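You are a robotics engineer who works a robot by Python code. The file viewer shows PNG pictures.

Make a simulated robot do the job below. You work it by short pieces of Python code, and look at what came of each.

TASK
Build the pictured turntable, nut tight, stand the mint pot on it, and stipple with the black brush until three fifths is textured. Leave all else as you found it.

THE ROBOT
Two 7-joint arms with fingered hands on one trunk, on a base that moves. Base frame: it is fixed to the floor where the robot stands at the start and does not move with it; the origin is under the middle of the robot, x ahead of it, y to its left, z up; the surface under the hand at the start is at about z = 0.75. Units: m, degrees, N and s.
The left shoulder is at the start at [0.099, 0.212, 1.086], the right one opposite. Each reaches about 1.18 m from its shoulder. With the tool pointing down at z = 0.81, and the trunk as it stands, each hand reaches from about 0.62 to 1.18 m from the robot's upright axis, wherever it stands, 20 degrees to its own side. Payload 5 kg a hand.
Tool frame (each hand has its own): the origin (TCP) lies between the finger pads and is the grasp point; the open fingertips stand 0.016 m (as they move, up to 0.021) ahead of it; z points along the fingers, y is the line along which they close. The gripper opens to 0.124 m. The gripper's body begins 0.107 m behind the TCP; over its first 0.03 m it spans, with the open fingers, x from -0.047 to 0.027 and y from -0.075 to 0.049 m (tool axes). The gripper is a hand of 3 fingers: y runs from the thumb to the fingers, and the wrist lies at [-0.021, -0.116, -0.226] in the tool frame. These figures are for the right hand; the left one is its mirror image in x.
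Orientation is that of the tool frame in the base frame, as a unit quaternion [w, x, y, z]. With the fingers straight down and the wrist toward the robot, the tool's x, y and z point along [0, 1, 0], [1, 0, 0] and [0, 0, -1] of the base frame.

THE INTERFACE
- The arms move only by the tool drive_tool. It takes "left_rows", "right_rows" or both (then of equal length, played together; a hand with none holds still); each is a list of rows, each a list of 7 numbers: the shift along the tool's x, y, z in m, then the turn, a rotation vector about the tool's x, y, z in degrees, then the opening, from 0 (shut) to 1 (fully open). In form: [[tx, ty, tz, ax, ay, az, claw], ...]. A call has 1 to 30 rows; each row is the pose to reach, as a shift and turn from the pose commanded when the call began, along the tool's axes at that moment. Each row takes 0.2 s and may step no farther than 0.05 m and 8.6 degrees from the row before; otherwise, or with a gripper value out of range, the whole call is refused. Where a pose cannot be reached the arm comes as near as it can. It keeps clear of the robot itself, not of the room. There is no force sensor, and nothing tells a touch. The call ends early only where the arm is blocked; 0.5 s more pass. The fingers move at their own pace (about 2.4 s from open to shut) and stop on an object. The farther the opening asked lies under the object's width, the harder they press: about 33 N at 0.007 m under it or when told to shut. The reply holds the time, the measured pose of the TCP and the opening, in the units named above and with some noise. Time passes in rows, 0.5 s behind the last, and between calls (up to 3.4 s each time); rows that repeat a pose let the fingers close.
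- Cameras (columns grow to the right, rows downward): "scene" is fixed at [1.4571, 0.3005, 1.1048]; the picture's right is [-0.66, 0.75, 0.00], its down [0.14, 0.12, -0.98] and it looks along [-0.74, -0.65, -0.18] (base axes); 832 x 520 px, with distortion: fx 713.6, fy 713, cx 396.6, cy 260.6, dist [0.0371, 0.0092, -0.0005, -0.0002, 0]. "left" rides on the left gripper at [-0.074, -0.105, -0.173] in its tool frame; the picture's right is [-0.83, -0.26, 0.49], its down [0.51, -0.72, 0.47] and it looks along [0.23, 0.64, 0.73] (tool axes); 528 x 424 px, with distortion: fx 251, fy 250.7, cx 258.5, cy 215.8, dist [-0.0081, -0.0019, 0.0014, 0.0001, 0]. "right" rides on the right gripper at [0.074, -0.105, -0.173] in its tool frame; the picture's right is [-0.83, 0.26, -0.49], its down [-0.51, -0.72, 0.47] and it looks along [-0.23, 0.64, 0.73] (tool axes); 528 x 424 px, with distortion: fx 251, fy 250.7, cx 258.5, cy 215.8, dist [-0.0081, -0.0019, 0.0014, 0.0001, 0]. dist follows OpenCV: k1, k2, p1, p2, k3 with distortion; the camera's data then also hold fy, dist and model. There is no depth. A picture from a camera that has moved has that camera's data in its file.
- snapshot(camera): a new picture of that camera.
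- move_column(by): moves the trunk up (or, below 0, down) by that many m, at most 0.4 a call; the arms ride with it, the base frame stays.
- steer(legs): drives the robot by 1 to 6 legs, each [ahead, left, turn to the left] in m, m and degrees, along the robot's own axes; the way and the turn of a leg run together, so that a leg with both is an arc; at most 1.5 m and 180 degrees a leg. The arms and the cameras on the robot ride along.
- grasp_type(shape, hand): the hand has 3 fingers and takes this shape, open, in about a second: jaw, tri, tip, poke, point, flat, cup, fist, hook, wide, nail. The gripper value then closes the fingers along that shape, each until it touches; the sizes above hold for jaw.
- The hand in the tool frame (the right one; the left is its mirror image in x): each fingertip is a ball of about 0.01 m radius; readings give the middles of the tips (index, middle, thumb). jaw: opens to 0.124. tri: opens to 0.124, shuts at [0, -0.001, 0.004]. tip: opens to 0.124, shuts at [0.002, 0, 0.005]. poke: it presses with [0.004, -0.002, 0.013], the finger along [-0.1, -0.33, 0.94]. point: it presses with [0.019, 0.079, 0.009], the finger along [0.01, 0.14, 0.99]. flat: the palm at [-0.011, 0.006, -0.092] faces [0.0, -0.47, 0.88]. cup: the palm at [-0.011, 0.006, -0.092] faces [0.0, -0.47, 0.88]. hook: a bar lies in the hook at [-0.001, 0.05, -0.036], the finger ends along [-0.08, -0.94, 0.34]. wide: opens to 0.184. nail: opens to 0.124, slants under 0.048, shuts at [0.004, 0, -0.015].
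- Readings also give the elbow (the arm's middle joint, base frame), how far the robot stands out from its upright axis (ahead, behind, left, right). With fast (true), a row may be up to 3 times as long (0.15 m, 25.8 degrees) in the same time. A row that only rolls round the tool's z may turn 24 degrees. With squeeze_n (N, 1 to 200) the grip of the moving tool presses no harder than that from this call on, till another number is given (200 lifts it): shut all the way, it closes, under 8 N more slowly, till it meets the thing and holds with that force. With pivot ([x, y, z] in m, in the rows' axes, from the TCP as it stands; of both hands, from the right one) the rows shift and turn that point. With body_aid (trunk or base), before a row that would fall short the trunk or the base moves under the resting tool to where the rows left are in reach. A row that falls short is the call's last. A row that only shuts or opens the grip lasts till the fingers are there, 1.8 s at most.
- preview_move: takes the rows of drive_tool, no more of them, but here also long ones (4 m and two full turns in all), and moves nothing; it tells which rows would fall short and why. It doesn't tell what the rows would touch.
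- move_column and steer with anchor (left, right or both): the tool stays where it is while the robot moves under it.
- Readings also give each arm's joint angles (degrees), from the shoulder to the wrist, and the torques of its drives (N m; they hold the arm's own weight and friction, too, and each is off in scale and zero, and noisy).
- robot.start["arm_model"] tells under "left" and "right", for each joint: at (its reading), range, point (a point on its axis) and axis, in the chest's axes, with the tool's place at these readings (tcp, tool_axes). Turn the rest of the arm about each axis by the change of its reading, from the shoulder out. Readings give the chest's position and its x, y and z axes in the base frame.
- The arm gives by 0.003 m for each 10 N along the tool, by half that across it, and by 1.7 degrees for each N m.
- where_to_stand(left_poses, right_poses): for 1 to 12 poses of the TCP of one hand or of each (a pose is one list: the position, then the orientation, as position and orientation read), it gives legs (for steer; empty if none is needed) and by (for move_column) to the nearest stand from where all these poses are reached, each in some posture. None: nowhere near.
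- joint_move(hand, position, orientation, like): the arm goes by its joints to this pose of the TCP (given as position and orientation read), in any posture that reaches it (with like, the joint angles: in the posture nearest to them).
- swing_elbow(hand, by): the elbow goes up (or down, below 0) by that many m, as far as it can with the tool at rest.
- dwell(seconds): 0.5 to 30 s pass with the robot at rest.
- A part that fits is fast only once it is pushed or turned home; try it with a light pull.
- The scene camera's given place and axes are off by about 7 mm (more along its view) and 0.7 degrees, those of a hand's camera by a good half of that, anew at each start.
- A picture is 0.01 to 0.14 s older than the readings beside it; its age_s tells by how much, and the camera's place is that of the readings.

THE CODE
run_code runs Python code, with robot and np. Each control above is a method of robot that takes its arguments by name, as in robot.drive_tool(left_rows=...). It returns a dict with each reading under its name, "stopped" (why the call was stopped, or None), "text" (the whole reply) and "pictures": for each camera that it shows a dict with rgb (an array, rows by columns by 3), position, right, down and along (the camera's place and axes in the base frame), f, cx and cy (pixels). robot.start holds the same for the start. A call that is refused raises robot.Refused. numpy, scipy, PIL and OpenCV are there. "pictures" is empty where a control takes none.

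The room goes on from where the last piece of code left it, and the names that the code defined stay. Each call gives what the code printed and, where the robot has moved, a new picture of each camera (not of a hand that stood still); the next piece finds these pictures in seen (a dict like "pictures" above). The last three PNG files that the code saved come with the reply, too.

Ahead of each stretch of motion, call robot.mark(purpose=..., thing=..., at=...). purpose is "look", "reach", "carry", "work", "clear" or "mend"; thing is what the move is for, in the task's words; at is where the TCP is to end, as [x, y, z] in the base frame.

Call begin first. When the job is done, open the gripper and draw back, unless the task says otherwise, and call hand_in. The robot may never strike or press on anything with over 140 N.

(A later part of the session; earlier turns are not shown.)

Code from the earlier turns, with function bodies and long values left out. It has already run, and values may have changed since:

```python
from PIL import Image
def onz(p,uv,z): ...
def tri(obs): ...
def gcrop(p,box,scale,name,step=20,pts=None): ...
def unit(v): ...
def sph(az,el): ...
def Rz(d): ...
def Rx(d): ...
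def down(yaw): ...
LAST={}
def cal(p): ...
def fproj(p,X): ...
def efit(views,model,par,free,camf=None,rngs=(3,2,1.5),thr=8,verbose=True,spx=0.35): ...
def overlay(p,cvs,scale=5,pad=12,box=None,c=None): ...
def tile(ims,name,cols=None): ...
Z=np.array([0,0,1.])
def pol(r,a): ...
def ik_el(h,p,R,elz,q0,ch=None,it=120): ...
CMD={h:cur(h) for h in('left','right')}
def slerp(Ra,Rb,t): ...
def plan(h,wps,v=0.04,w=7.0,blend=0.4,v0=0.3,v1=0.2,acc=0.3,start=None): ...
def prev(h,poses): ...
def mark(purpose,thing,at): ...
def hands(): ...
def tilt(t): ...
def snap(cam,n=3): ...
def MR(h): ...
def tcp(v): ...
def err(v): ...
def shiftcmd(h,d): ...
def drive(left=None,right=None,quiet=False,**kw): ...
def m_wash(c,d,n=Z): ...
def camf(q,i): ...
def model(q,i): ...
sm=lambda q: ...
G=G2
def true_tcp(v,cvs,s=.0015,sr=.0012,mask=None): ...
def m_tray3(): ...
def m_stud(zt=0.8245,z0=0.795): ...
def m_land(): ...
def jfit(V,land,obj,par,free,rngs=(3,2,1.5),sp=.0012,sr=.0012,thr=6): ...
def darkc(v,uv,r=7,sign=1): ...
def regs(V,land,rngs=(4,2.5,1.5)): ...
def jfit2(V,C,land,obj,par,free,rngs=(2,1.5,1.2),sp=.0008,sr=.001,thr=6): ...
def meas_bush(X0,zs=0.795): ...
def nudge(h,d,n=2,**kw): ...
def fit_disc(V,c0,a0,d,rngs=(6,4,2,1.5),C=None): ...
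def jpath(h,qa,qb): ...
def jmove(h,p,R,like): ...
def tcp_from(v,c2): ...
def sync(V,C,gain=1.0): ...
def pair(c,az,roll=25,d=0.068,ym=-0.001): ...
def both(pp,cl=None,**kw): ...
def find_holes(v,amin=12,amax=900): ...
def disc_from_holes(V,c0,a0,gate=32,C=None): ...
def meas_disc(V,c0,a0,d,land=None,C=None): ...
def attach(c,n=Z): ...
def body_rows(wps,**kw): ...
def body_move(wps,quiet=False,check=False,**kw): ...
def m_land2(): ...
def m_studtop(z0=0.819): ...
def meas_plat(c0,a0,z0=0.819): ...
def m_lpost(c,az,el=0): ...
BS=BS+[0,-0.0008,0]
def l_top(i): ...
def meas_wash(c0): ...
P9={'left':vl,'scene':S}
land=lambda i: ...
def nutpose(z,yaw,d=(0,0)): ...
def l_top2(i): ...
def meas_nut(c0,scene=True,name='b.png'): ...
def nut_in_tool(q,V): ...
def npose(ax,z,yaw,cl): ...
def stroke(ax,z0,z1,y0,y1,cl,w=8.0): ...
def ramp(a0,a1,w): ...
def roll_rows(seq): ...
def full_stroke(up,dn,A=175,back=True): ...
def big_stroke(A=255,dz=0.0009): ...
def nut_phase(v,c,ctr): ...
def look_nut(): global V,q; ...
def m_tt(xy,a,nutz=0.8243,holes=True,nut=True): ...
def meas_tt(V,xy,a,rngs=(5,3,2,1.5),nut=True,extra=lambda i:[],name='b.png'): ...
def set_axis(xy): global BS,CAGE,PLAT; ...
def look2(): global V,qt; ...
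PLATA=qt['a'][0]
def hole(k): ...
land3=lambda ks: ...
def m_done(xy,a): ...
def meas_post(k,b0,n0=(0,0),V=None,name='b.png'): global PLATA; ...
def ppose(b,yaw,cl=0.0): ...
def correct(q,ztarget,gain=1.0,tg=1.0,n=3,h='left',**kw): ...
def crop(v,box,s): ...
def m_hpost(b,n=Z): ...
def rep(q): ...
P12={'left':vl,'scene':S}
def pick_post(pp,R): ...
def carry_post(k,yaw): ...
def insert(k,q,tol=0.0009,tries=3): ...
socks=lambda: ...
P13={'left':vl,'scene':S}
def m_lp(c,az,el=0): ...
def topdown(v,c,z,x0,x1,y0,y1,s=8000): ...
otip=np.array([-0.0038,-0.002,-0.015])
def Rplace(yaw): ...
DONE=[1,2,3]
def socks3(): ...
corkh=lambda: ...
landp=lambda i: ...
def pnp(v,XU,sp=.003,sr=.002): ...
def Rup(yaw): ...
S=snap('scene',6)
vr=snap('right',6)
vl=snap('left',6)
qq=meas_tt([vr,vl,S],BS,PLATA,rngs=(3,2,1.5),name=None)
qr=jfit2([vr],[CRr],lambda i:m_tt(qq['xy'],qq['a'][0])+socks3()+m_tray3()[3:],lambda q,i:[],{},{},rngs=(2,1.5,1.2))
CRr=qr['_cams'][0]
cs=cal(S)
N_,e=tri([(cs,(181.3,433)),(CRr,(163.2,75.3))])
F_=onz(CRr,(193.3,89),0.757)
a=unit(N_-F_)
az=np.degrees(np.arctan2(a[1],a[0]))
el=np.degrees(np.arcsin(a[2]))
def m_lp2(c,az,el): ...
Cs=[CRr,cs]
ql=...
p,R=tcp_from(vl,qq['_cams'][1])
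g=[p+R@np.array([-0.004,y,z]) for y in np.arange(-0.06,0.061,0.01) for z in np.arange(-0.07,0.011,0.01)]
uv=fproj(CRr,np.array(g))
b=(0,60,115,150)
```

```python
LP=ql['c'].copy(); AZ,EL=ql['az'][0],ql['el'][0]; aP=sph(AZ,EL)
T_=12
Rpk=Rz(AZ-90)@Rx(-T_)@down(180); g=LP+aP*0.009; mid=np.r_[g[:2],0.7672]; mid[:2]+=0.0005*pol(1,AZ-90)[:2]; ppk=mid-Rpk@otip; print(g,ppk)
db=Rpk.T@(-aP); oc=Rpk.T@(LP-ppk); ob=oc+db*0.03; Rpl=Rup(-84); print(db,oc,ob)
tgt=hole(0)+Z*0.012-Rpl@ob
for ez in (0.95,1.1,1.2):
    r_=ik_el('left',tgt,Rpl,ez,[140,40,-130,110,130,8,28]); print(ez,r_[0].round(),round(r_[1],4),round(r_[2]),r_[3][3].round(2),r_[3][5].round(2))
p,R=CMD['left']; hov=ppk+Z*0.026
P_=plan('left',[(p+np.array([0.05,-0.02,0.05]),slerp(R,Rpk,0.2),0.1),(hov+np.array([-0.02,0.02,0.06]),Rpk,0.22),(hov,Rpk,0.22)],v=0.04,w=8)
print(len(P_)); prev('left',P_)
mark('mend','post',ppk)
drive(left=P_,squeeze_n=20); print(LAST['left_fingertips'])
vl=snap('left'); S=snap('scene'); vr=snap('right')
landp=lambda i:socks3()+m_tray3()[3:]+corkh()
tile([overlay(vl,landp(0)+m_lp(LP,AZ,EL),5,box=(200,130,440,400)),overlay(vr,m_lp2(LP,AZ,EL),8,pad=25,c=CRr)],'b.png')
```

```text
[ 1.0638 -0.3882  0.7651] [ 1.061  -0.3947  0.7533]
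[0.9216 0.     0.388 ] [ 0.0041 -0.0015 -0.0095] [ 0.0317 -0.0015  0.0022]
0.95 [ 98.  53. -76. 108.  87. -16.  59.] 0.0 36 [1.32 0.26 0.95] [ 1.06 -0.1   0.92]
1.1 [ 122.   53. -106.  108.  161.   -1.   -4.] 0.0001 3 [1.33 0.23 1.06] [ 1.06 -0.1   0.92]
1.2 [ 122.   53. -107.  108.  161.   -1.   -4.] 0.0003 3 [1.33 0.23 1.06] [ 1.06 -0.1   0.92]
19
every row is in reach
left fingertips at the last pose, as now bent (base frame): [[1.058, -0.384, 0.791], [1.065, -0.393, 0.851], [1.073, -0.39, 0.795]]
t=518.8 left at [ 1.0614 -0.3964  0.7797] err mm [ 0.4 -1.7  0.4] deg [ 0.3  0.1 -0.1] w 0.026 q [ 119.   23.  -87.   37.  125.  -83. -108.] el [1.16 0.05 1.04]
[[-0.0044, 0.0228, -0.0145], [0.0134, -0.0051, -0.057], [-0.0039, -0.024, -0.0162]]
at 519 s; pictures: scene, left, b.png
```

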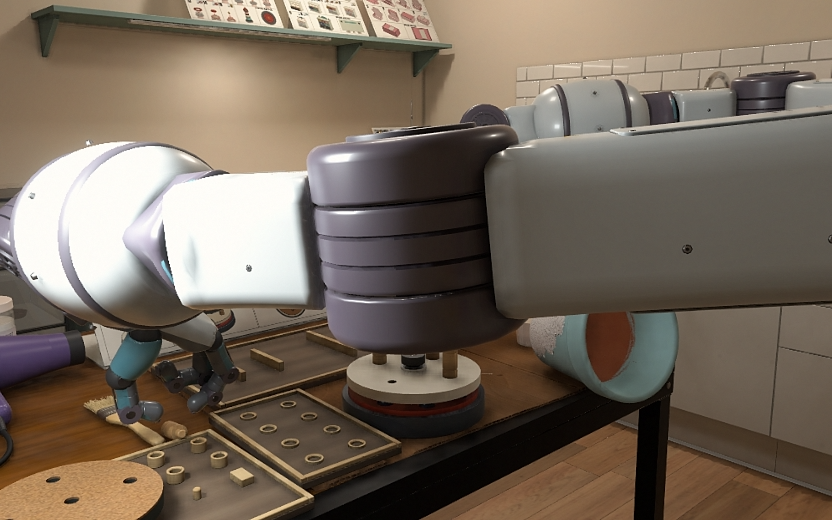

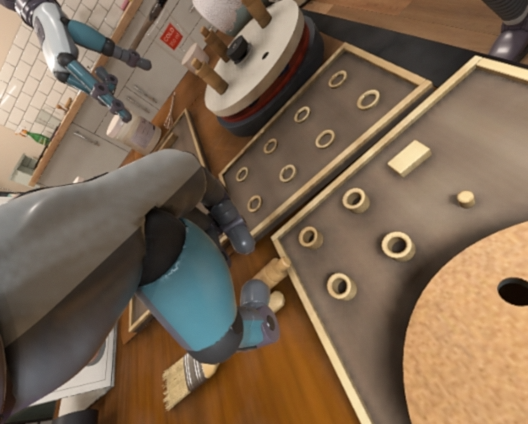

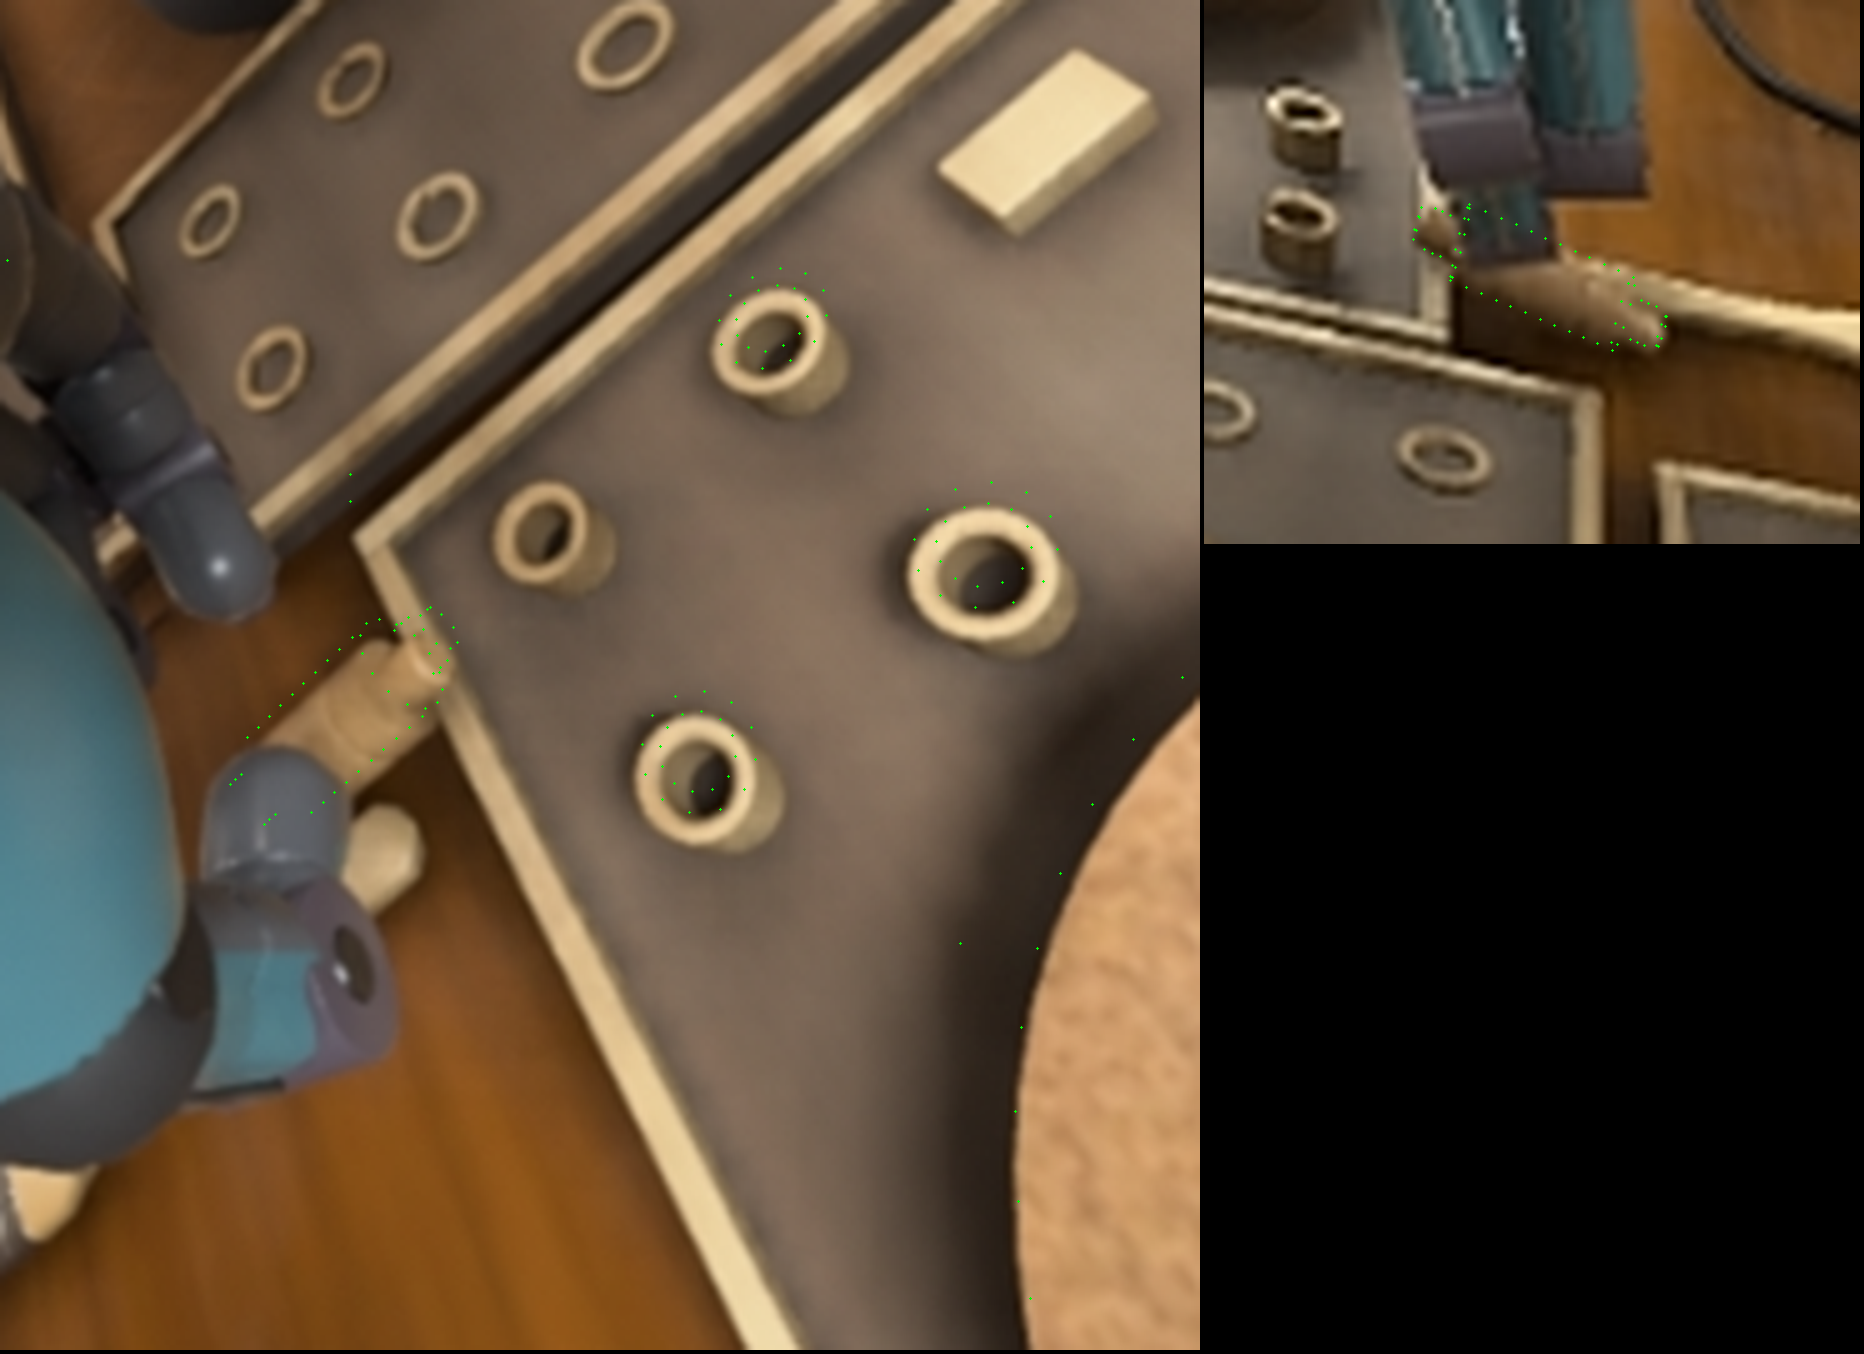

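```python
XU=[(np.r_[G['posts'][2][:2],0.768],(353.6,197.6)),(np.r_[G['posts'][1][:2],0.768],(396.2,244.2)),(np.r_[G['posts'][0][:2],0.768],(338.4,285.4))]
c0=pnp(vl,XU)
q=jfit2([vl],[c0],landp,lambda q,i:[],{},{},rngs=(2.5,1.5,1.2),sp=.0015,sr=.001); C15=q['_cams'][0]; P15={'left':vl}
X,Rt=tcp_from(vl,C15); print('true-cmd',((X-CMD['left'][0])*1000).round(1)); err(vl)
Cs=[C15,cal(S)]
ql=efit([vl,S],lambda q,i:m_lp(q['c'],q['az'][0],q['el'][0]),dict(c=LP,az=[AZ],el=[EL]),dict(c=.001,az=2,el=1),camf=lambda q,i:Cs[i],rngs=(2.5,2,1.5,1.2),thr=6)
print(ql['c'],ql['az'],ql['el'])
tile([overlay(vl,landp(0)+m_lp(ql['c'],ql['az'][0],ql['el'][0]),6,box=(220,180,430,330),c=C15),overlay(S,m_lp(ql['c'],ql['az'][0],ql['el'][0]),5,pad=50)],'b.png')
```

```text
pnp [ 0.7 -3.5  1.2  0.2 -0.  -0.3] [-0.1   0.   -0.   -0.05  0.15 -0.05]
fit: [('left', 99, 188, 0.21)]
true-cmd [-0.5 -1.2  1.2]
left tcp [ 1.0632 -0.3987  0.7803] - cmd mm [ 2.2 -4.   0.9] deg [ 0.17 -0.03 -0.15]
fit: [('left', 42, 54, 0.16), ('scene', 47, 54, 0.18)]
[ 1.062  -0.3971  0.7632] [78.9058] [11.2459]
at 519 s; pictures: b.png
```

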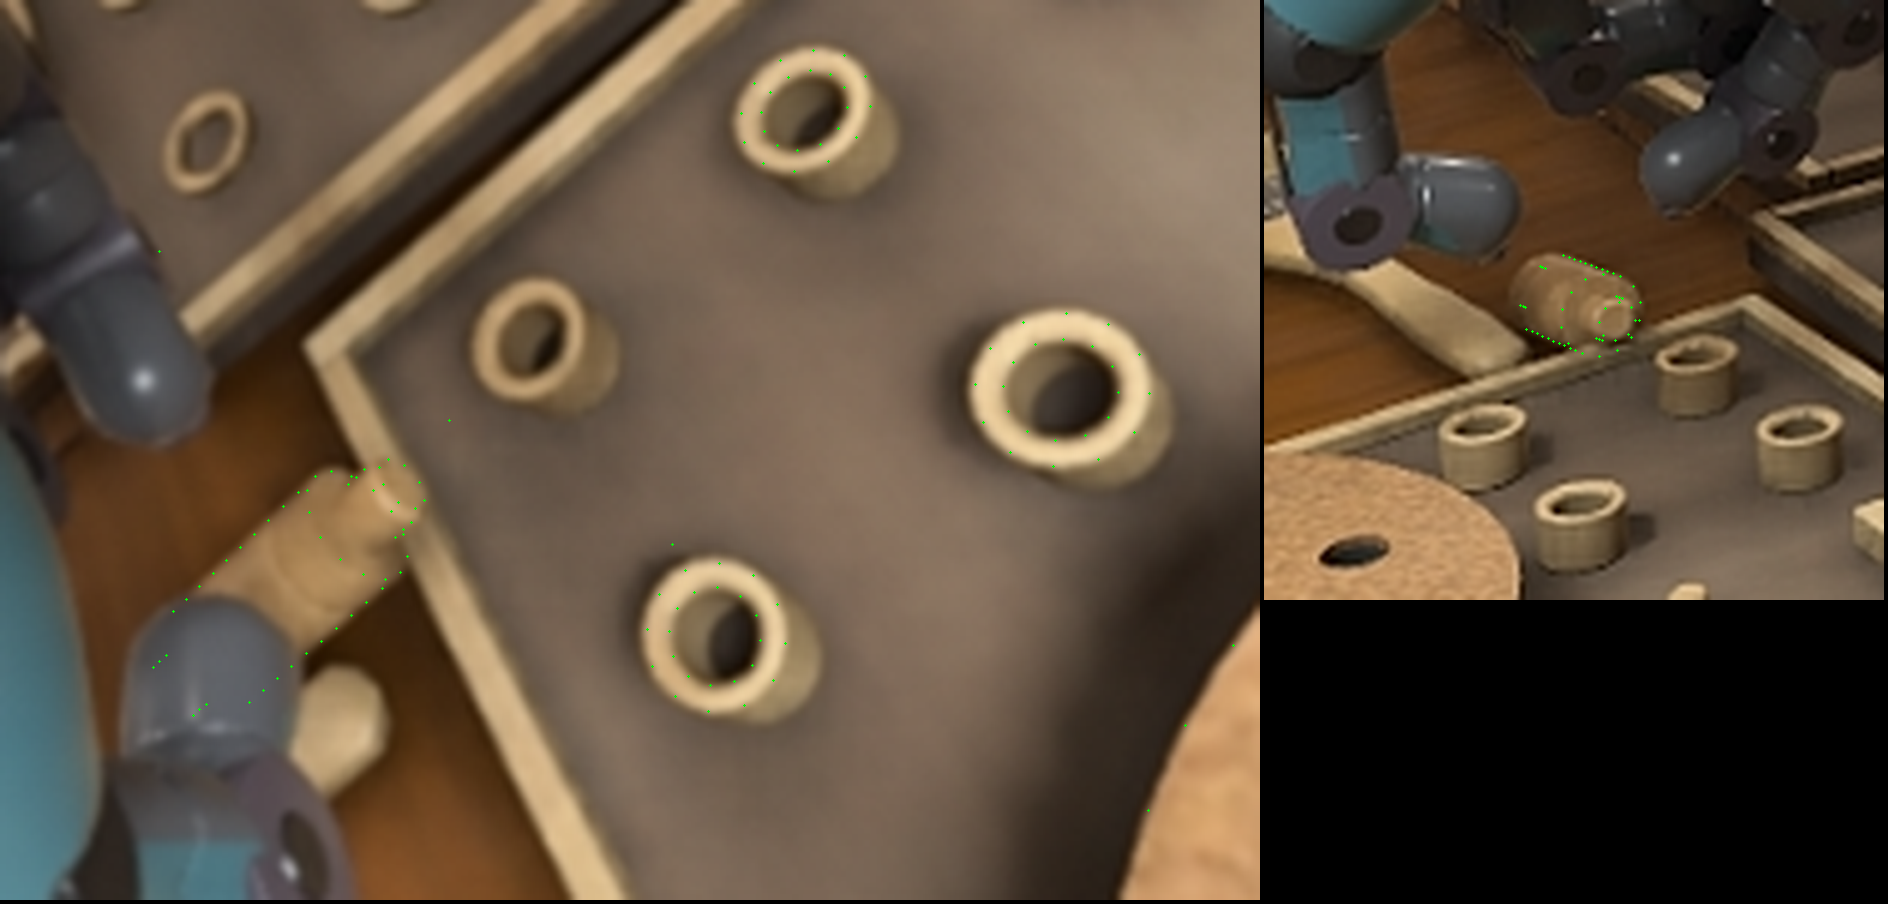

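```python
shiftcmd('left',X-CMD['left'][0]); t0=np.array(LAST['left_joint torques'])
pd=ppk-Z*0.001
drive(left=plan('left',[(ppk+Z*0.012,Rpk,0.21),(pd,Rpk,0.20)],v=0.008)+[(pd,Rpk,0.0)],squeeze_n=7); print(LAST['left_fingertips'],(np.array(LAST['left_joint torques'])-t0).round(1))
vl=snap('left'); S=snap('scene')
def reg_tray(vl,R0=7):
    c=cal(vl); best=None
    q=jfit2([vl],[c],lambda i:socks3(),lambda q,i:[],{},{},rngs=(5,3,2),sp=.002,sr=.001)
    q=jfit2([vl],q['_cams'],landp,lambda q,i:[],{},{},rngs=(2.5,1.5,1.2),sp=.001,sr=.001); return q['_cams'][0]
C16=reg_tray(vl); X,Rt=tcp_from(vl,C16); print('true-cmd',((X-CMD['left'][0])*1000).round(1))
Cs=[C16,cal(S)]
ql=efit([vl,S],lambda q,i:m_lp(q['c'],q['az'][0],q['el'][0]),dict(c=LP,az=[AZ],el=[EL]),dict(c=.002,az=3,el=2),camf=lambda q,i:Cs[i],rngs=(2.5,2,1.5,1.2),thr=6)
print(ql['c'],ql['az'],ql['el'])
tips=np.array(LAST['left_fingertips'])[[0,2]]@Rt.T+X; a=sph(ql['az'][0],ql['el'][0]); m=tips.mean(0)-ql['c']; print(tips,'along',m@a,'off',m-(m@a)*a)
tile([overlay(vl,landp(0)+m_lp(ql['c'],ql['az'][0],ql['el'][0]),6,box=(220,180,400,330),c=C16),overlay(S,m_lp(ql['c'],ql['az'][0],ql['el'][0]),8,pad=40)],'b.png')
```

```text
t=521.5 left at [ 1.0636 -0.3931  0.7504] err mm [ 2.6  1.6 -1.9] deg [0.3 0.1 0. ] w 0.0138 q [ 117.   23.  -86.   37.  124.  -82. -109.] el [1.16 0.05 1.03]
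[[-0.0059, 0.0138, -0.0149], [0.0128, -0.0046, -0.0599], [-0.0032, -0.0188, -0.0167]] [-1.2  1.8 -0.8 -0.2 -0.2 -0.5 -0.2]
fit: [('left', 72, 72, 0.24)]
fit: [('left', 94, 188, 0.2)]
true-cmd [ 0.2  0.6 -1. ]
fit: [('left', 32, 54, 0.25), ('scene', 40, 54, 0.31)]
[ 1.0625 -0.3973  0.7632] [76.4387] [11.5316]
[[ 1.0493 -0.3828  0.7647]
 [ 1.0809 -0.3912  0.767 ]] along 0.010955510667467461 off [ 0.0001 -0.0001  0.0005]
at 521 s; pictures: scene, left, b.png
```

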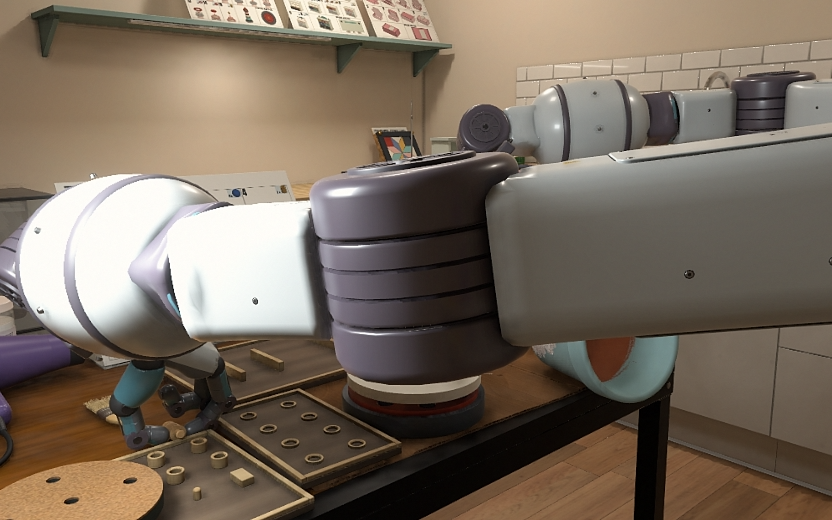

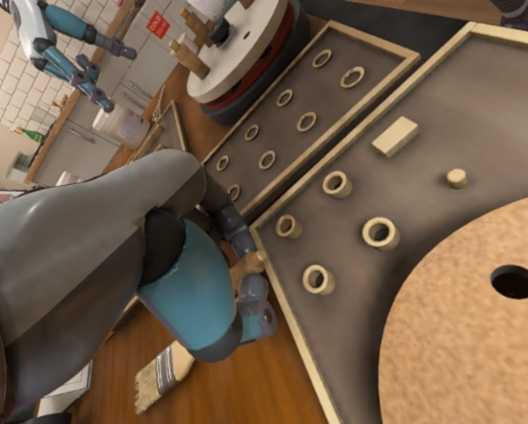

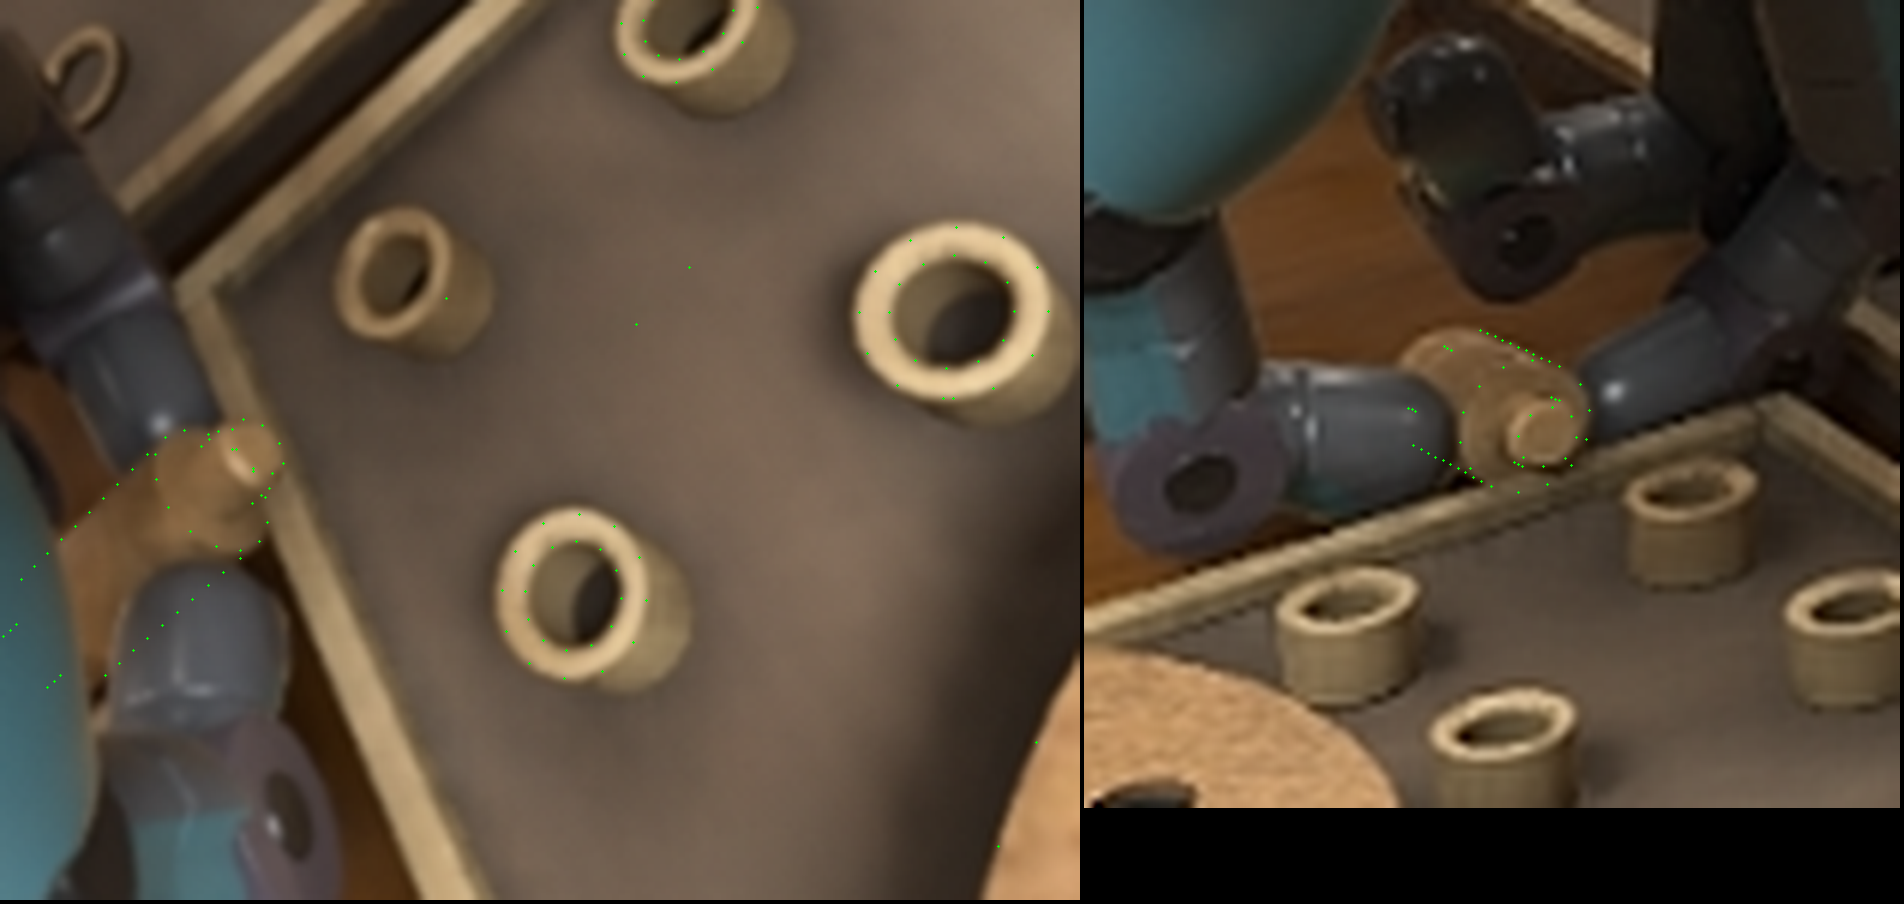

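```python
aP=sph(ql['az'][0],ql['el'][0]); db=Rt.T@(-aP); oc=Rt.T@(ql['c']-X); ob=oc+db*0.03; Rpl=Rup(-86); print(db,oc,ob)
p,R=CMD['left']; tgt=hole(0)+Z*0.016-Rpl@ob
mark('carry','post',tgt-Z*0.024)
P1_=plan('left',[(p+Z*0.035,R,0)],v=0.008,v1=0.8)
P2_=plan('left',[(p+np.array([-0.015,0.015,0.10]),slerp(R,Rpl,0.12),0),(tgt+np.array([0.04,-0.02,0.04]),Rpl,0),(tgt,Rpl,0)],v=0.035,w=8,start=P1_[-1])
prev('left',P1_+P2_)
drive(left=P1_,squeeze_n=9); print(LAST['left_fingertips'])
vl=snap('left'); c=cal(vl); X2,R2=tcp(vl)
Image.fromarray(overlay(vl,m_hpost(X2+R2@ob,-(R2@db)),10,pad=20)).save('b.png')
```

```text
[0.9175 0.0442 0.3953] [ 0.0053 -0.0019 -0.011 ] [ 0.0328 -0.0006  0.0008]
every row is in reach
left fingertips at the last pose, as now bent (base frame): [[0.874, -0.25, 0.861], [0.922, -0.228, 0.862], [0.875, -0.217, 0.861]]
t=523.1 left at [ 1.0632 -0.3918  0.7861] err mm [ 2.2  2.9 -1.2] deg [ 0.1  0.1 -0.1] w 0.0103 q [ 120.   24.  -88.   40.  126.  -82. -106.] el [1.17 0.05 1.05]
[[-0.0042, 0.0152, -0.0139], [0.0134, -0.0037, -0.0683], [-0.0032, -0.0188, -0.0167]]
at 523 s; pictures: scene, left, b.png
```

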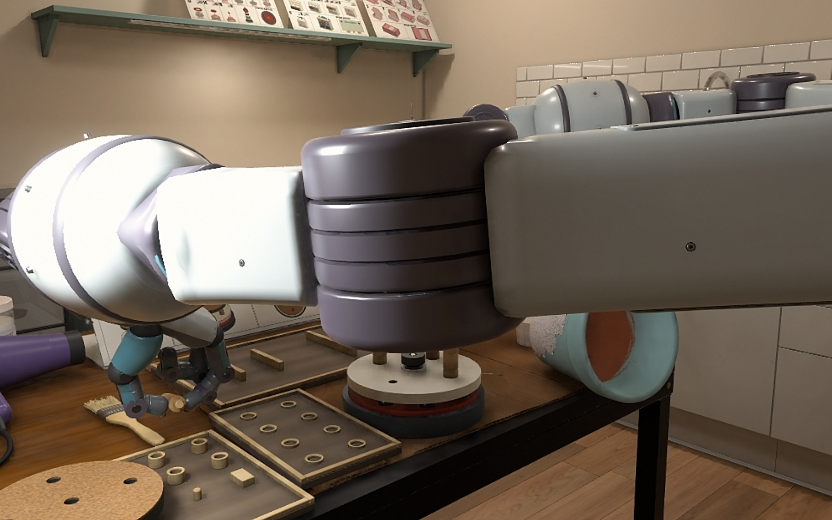

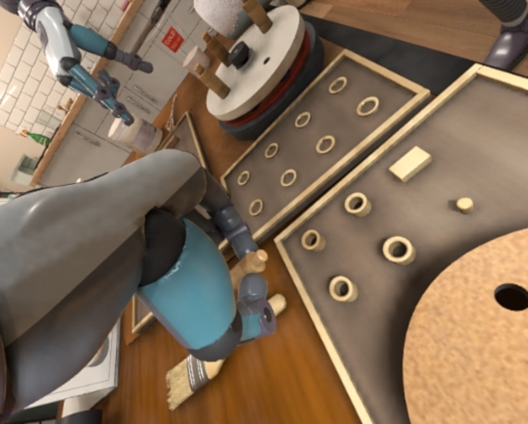

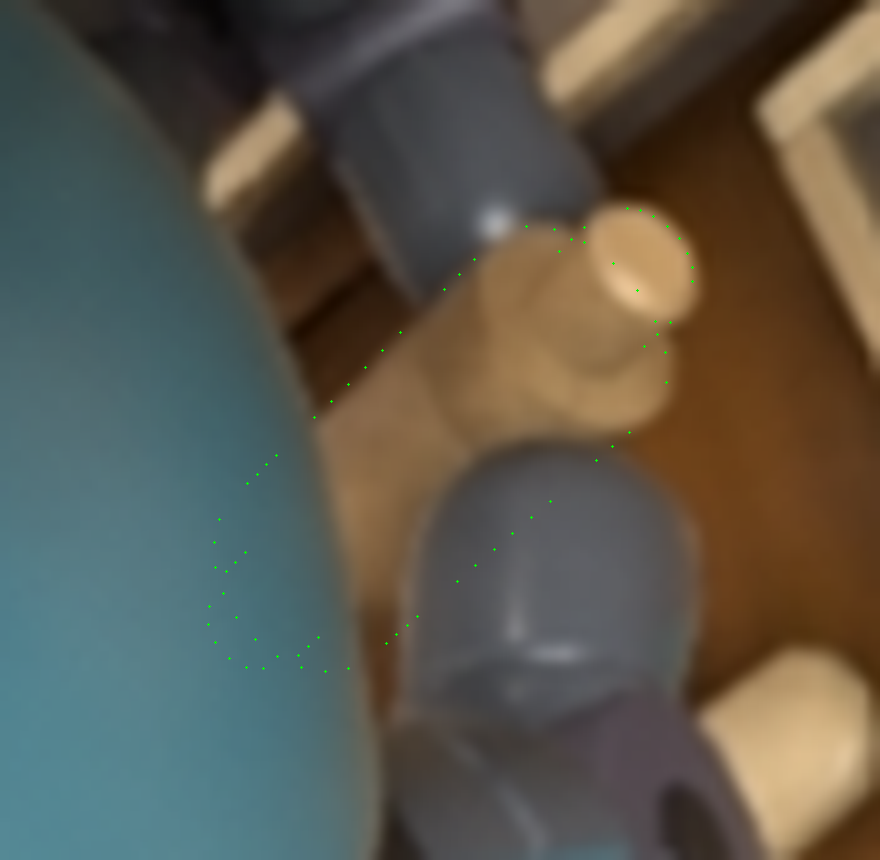

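```python
drive(left=P2_); print(LAST['left_fingertips'])
q=meas_post(0,hole(0)+Z*0.016)
```

```text
t=527.6 left at [ 0.8613 -0.2348  0.8488] err mm [ 1.2  3.4 -3.2] deg [-0.2 -0.  -0.5] w 0.0116 q [ 120.   53. -104.  106.  133.   -6.   24.] el [1.33 0.23 1.05]
[[-0.005, 0.0136, -0.0135], [0.0131, -0.0039, -0.0679], [-0.003, -0.019, -0.0156]]
fit: [('right', 206, 284, 0.31), ('left', 143, 284, 0.27), ('scene', 20, 284, 0.32)]
axis [ 0.8226 -0.2453] a [11.8] pin tip - hole [ 0.3  1.3 18.2] tilt [3.3 1.3]
at 528 s; pictures: scene, left, b.png
```

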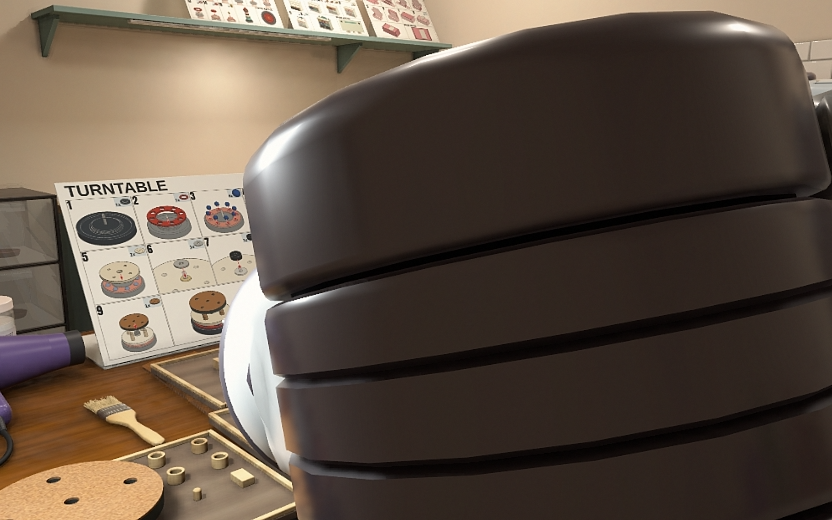

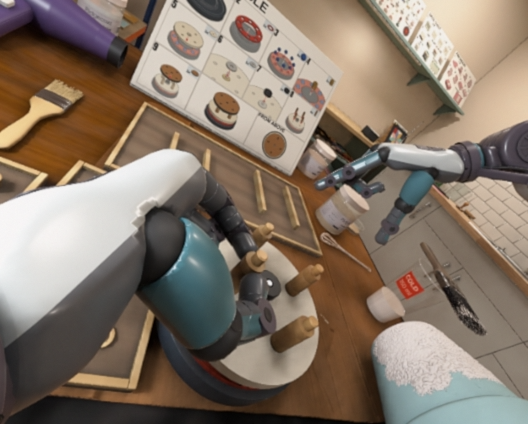

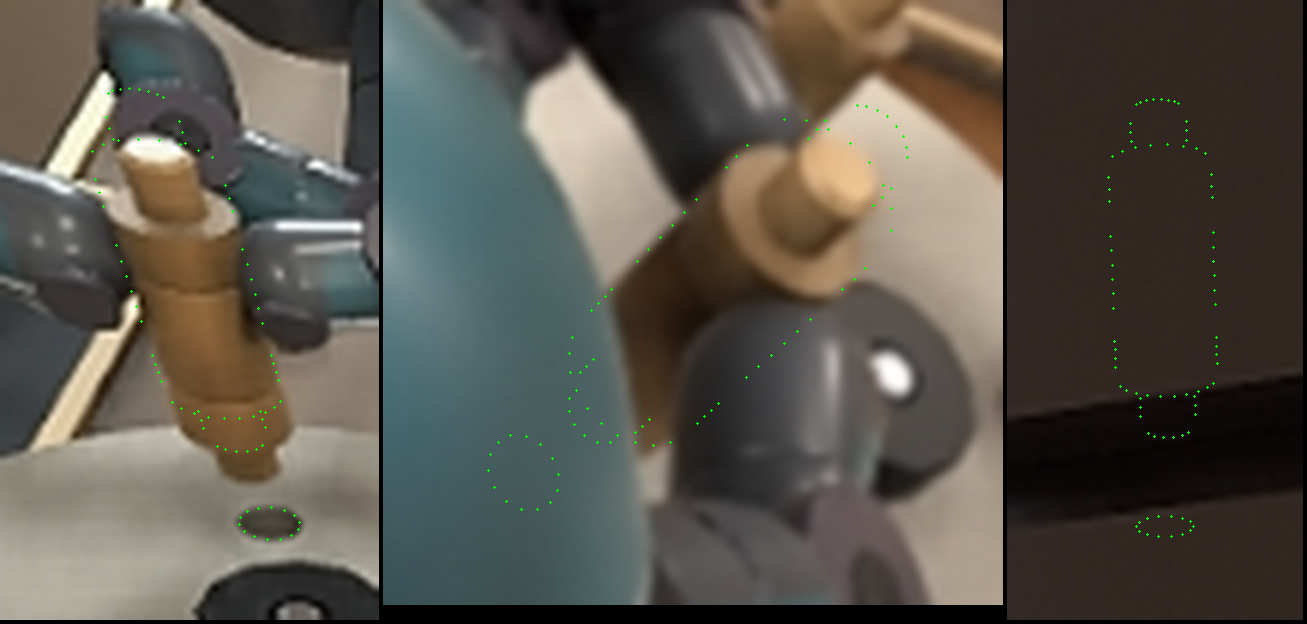

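```python
q=meas_post(0,hole(0)+Z*0.0125,V=q['V'][:2])
X,Rt=tcp_from(q['V'][1],q['_cams'][1]); print('true-cmd',((X-CMD['left'][0])*1000).round(1),'tip in tool',Rt.T@(q['b']-X),ob,Rt.T@tilt(q['t']),-db)
```

```text
fit: [('right', 223, 284, 0.27), ('left', 153, 284, 0.27)]
axis [ 0.8225 -0.2452] a [11.7] pin tip - hole [ 0.6  0.8 11.2] tilt [1.6 1. ]
true-cmd [ 1.7  2.  -4.6] tip in tool [ 0.0322 -0.0001  0.0026] [ 0.0328 -0.0006  0.0008] [-0.905  -0.0561 -0.4217] [-0.9175 -0.0442 -0.3953]
at 528 s; pictures: b.png
```

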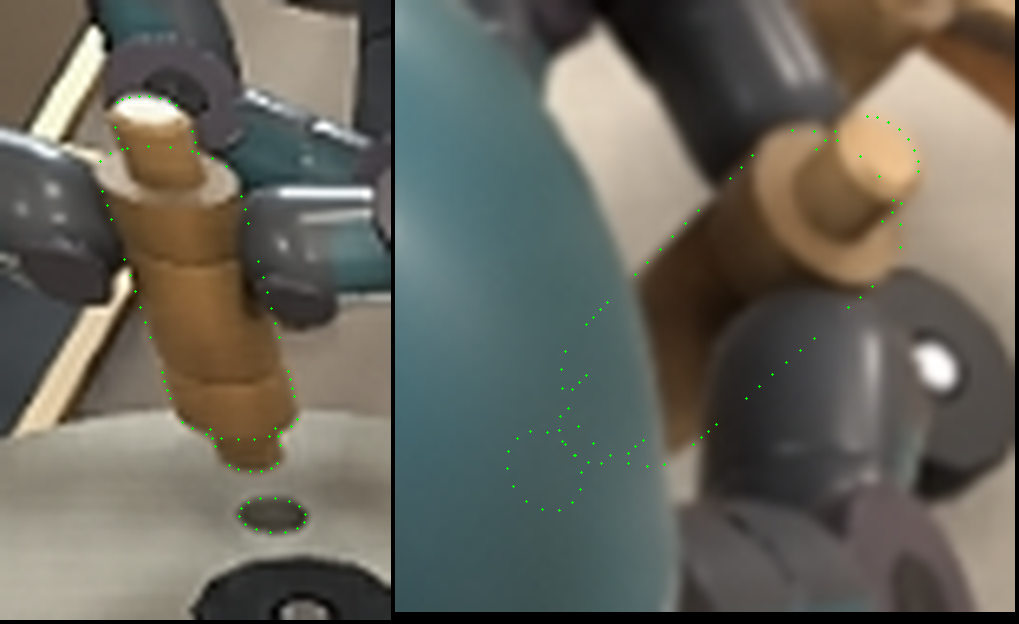

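```python
ob=Rt.T@(q['b']-X)
correct(q,0.002,gain=0.8,tg=0.8,n=3)
q=meas_post(0,hole(0)+Z*0.002,V=hands())
```

```text
fit: [('right', 219, 284, 0.27), ('left', 150, 284, 0.26)]
axis [ 0.8228 -0.2449] a [15.6] pin tip - hole [ 1.6 -3.8  3.3] tilt [ 0.7 -0.1]
at 529 s; pictures: scene, left, b.png
```

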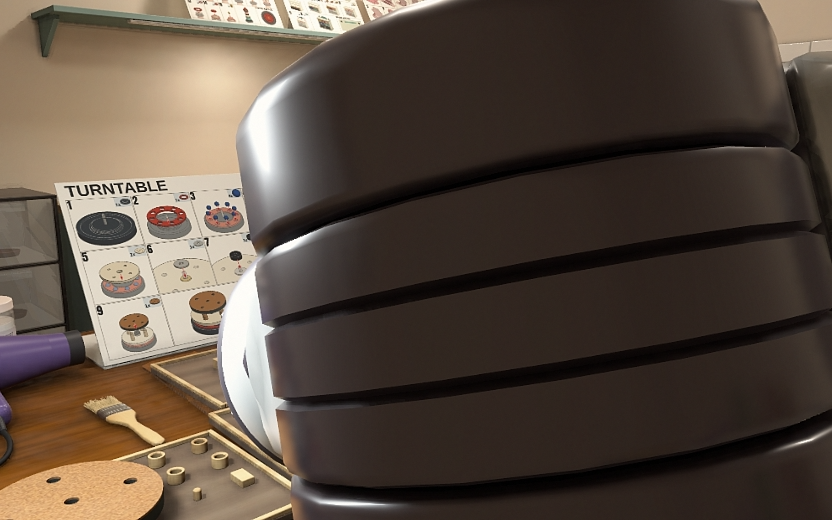

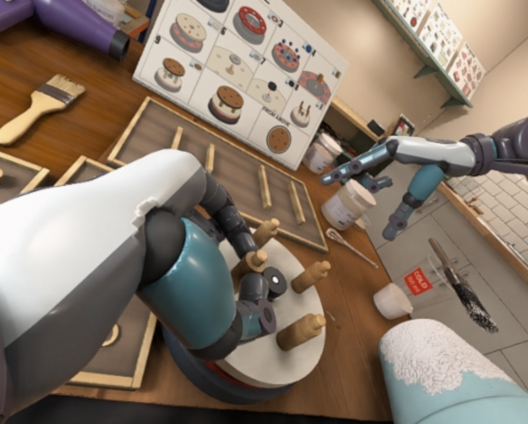

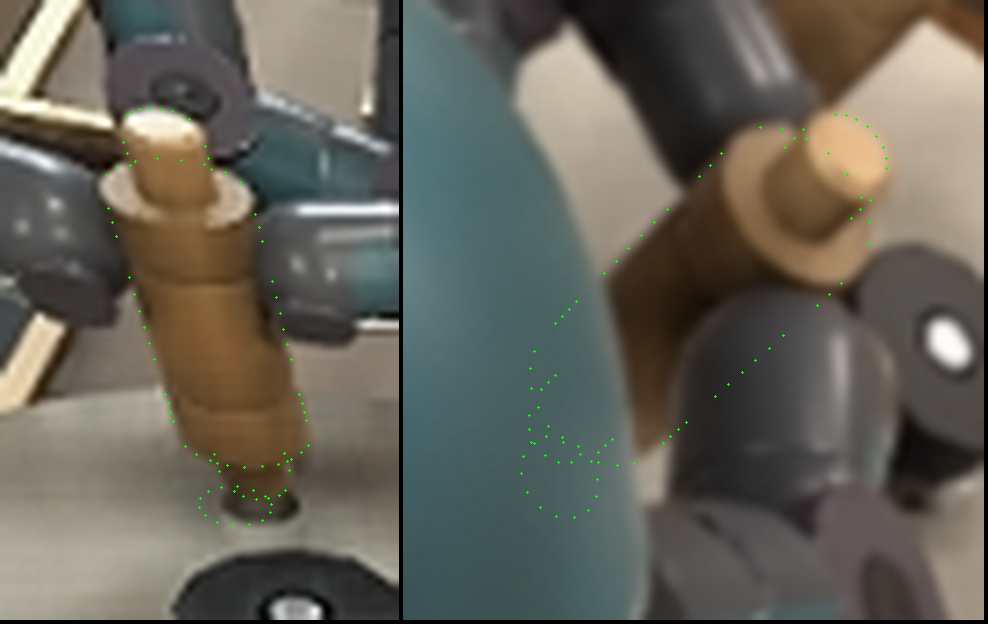

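```python
_m_tt=m_tt
def m_tt(xy,a,nutz=0.8246,holes=True,nut=True):
    cv=_m_tt(xy,a,nutz,False,nut); B=np.array([xy[0],xy[1],0.])
    for k in range(4):
        h=B+pol(0.05,a+90*k)
        cv+=[m_hpost(h+Z*0.7956)[i] for i in (0,1,2,4,5,7)] if k in DONE else [('c',h+Z*0.8056,Z,0.005,'near',10)]
    return cv
PLATA=11.7
q=meas_post(0,hole(0)+Z*0.003,V=q['V'])
```

```text
fit: [('right', 327, 404, 0.21), ('left', 272, 404, 0.25)]
axis [ 0.8227 -0.2447] a [11.2] pin tip - hole [ 0.7 -0.5  3.5] tilt [ 0.7 -0.2]
at 529 s; pictures: b.png
```

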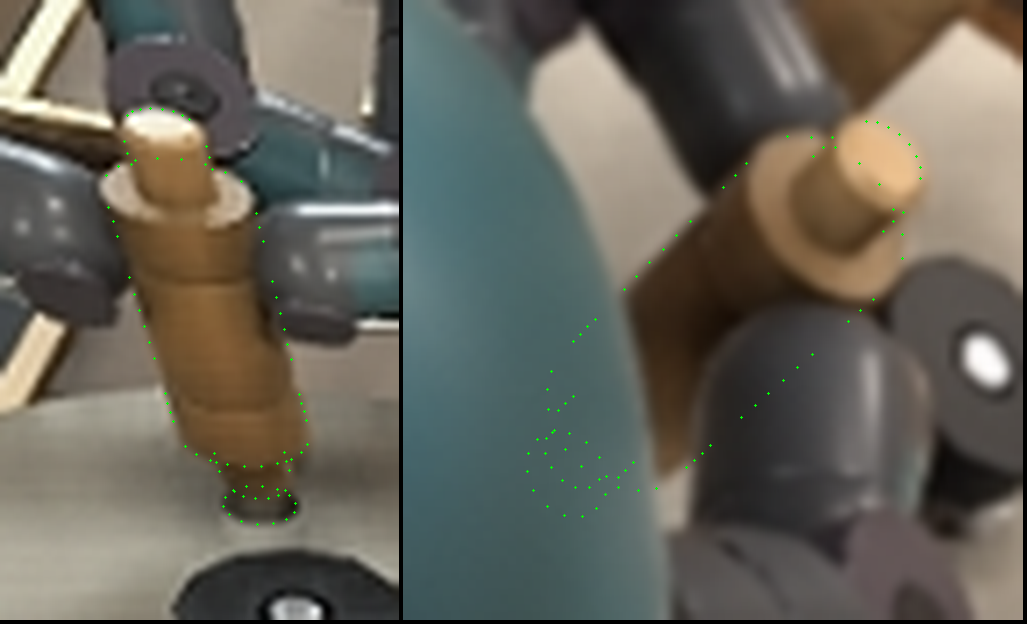

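```python
mark('work','post',CMD['left'][0]-Z*0.013)
nudge('left',(-0.0006,0.0004,-0.0045),2); 
q=meas_post(0,hole(0)-Z*0.001,V=hands(),name=None)
if np.linalg.norm(q['e'][:2])<0.0011 and np.linalg.norm(q['t'])<0.05:
    nudge('left',np.r_[-0.4*q['e'][:2],-0.007-q['e'][2]],3)
q=meas_post(0,hole(0)-Z*0.006,V=hands())
```

```text
fit: [('right', 338, 404, 0.21), ('left', 278, 404, 0.21)]
axis [ 0.8226 -0.2449] a [10.8] pin tip - hole [-0.6 -0.2 -1.1] tilt [ 0.9 -0.1]
fit: [('right', 318, 404, 0.23), ('left', 276, 404, 0.23)]
axis [ 0.823 -0.245] a [11.3] pin tip - hole [ 0.1 -0.2 -7.4] tilt [0.7 0.2]
at 530 s; pictures: scene, left, b.png
```

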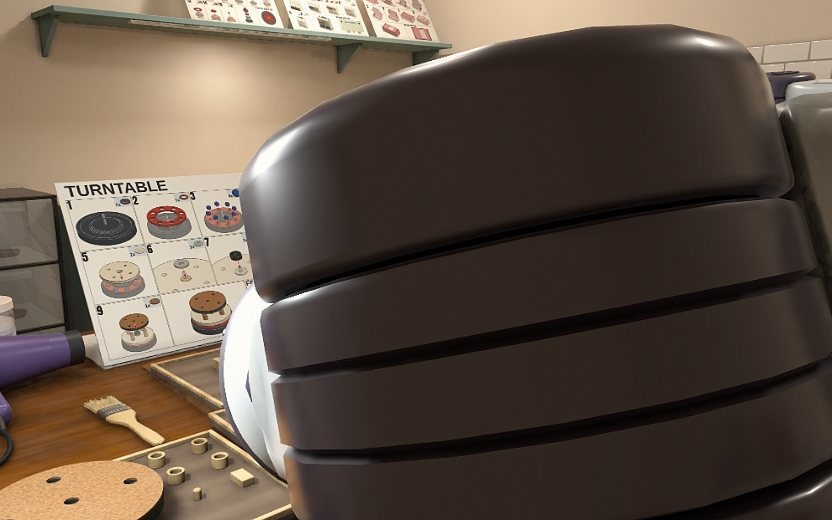

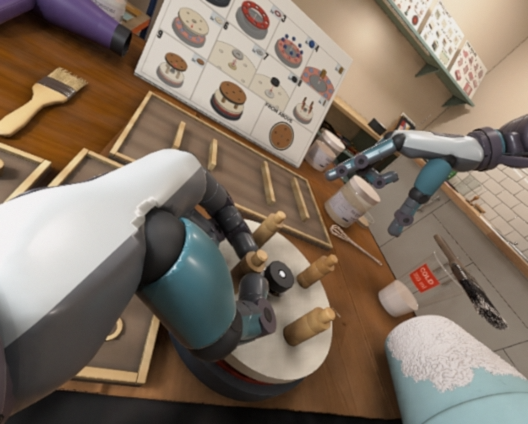

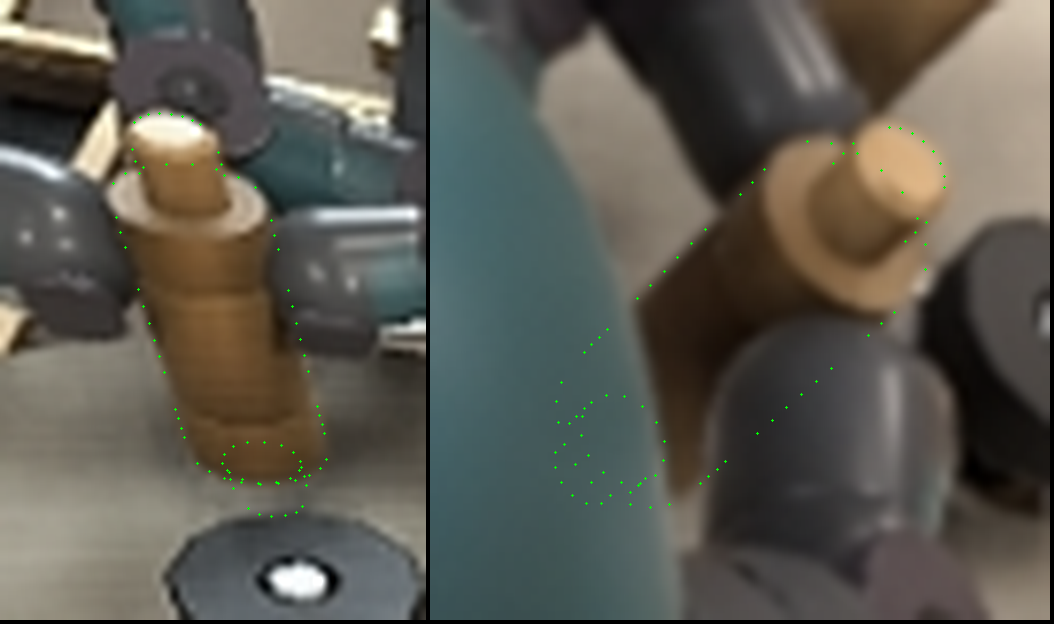

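```python
nudge('left',(0,0,-0.0038),2)
q=meas_post(0,hole(0)-Z*0.0098,V=hands(),name=None)
vr=q['V'][0]; CRr=q['_cams'][0]
tile([crop(P12['left'],(0,280,280,424),4),crop(P13['left'],(60,240,300,424),3),crop(vr,(60,0,260,70),5),crop(P9['left'],(60,90,260,200),4)],'a.png',2)
```

```text
fit: [('right', 316, 404, 0.24), ('left', 283, 404, 0.23)]
axis [ 0.8231 -0.2448] a [11.3] pin tip - hole [  0.4  -0.2 -10.2] tilt [ 0.5 -0.4]
at 531 s; pictures: scene, a.png
```

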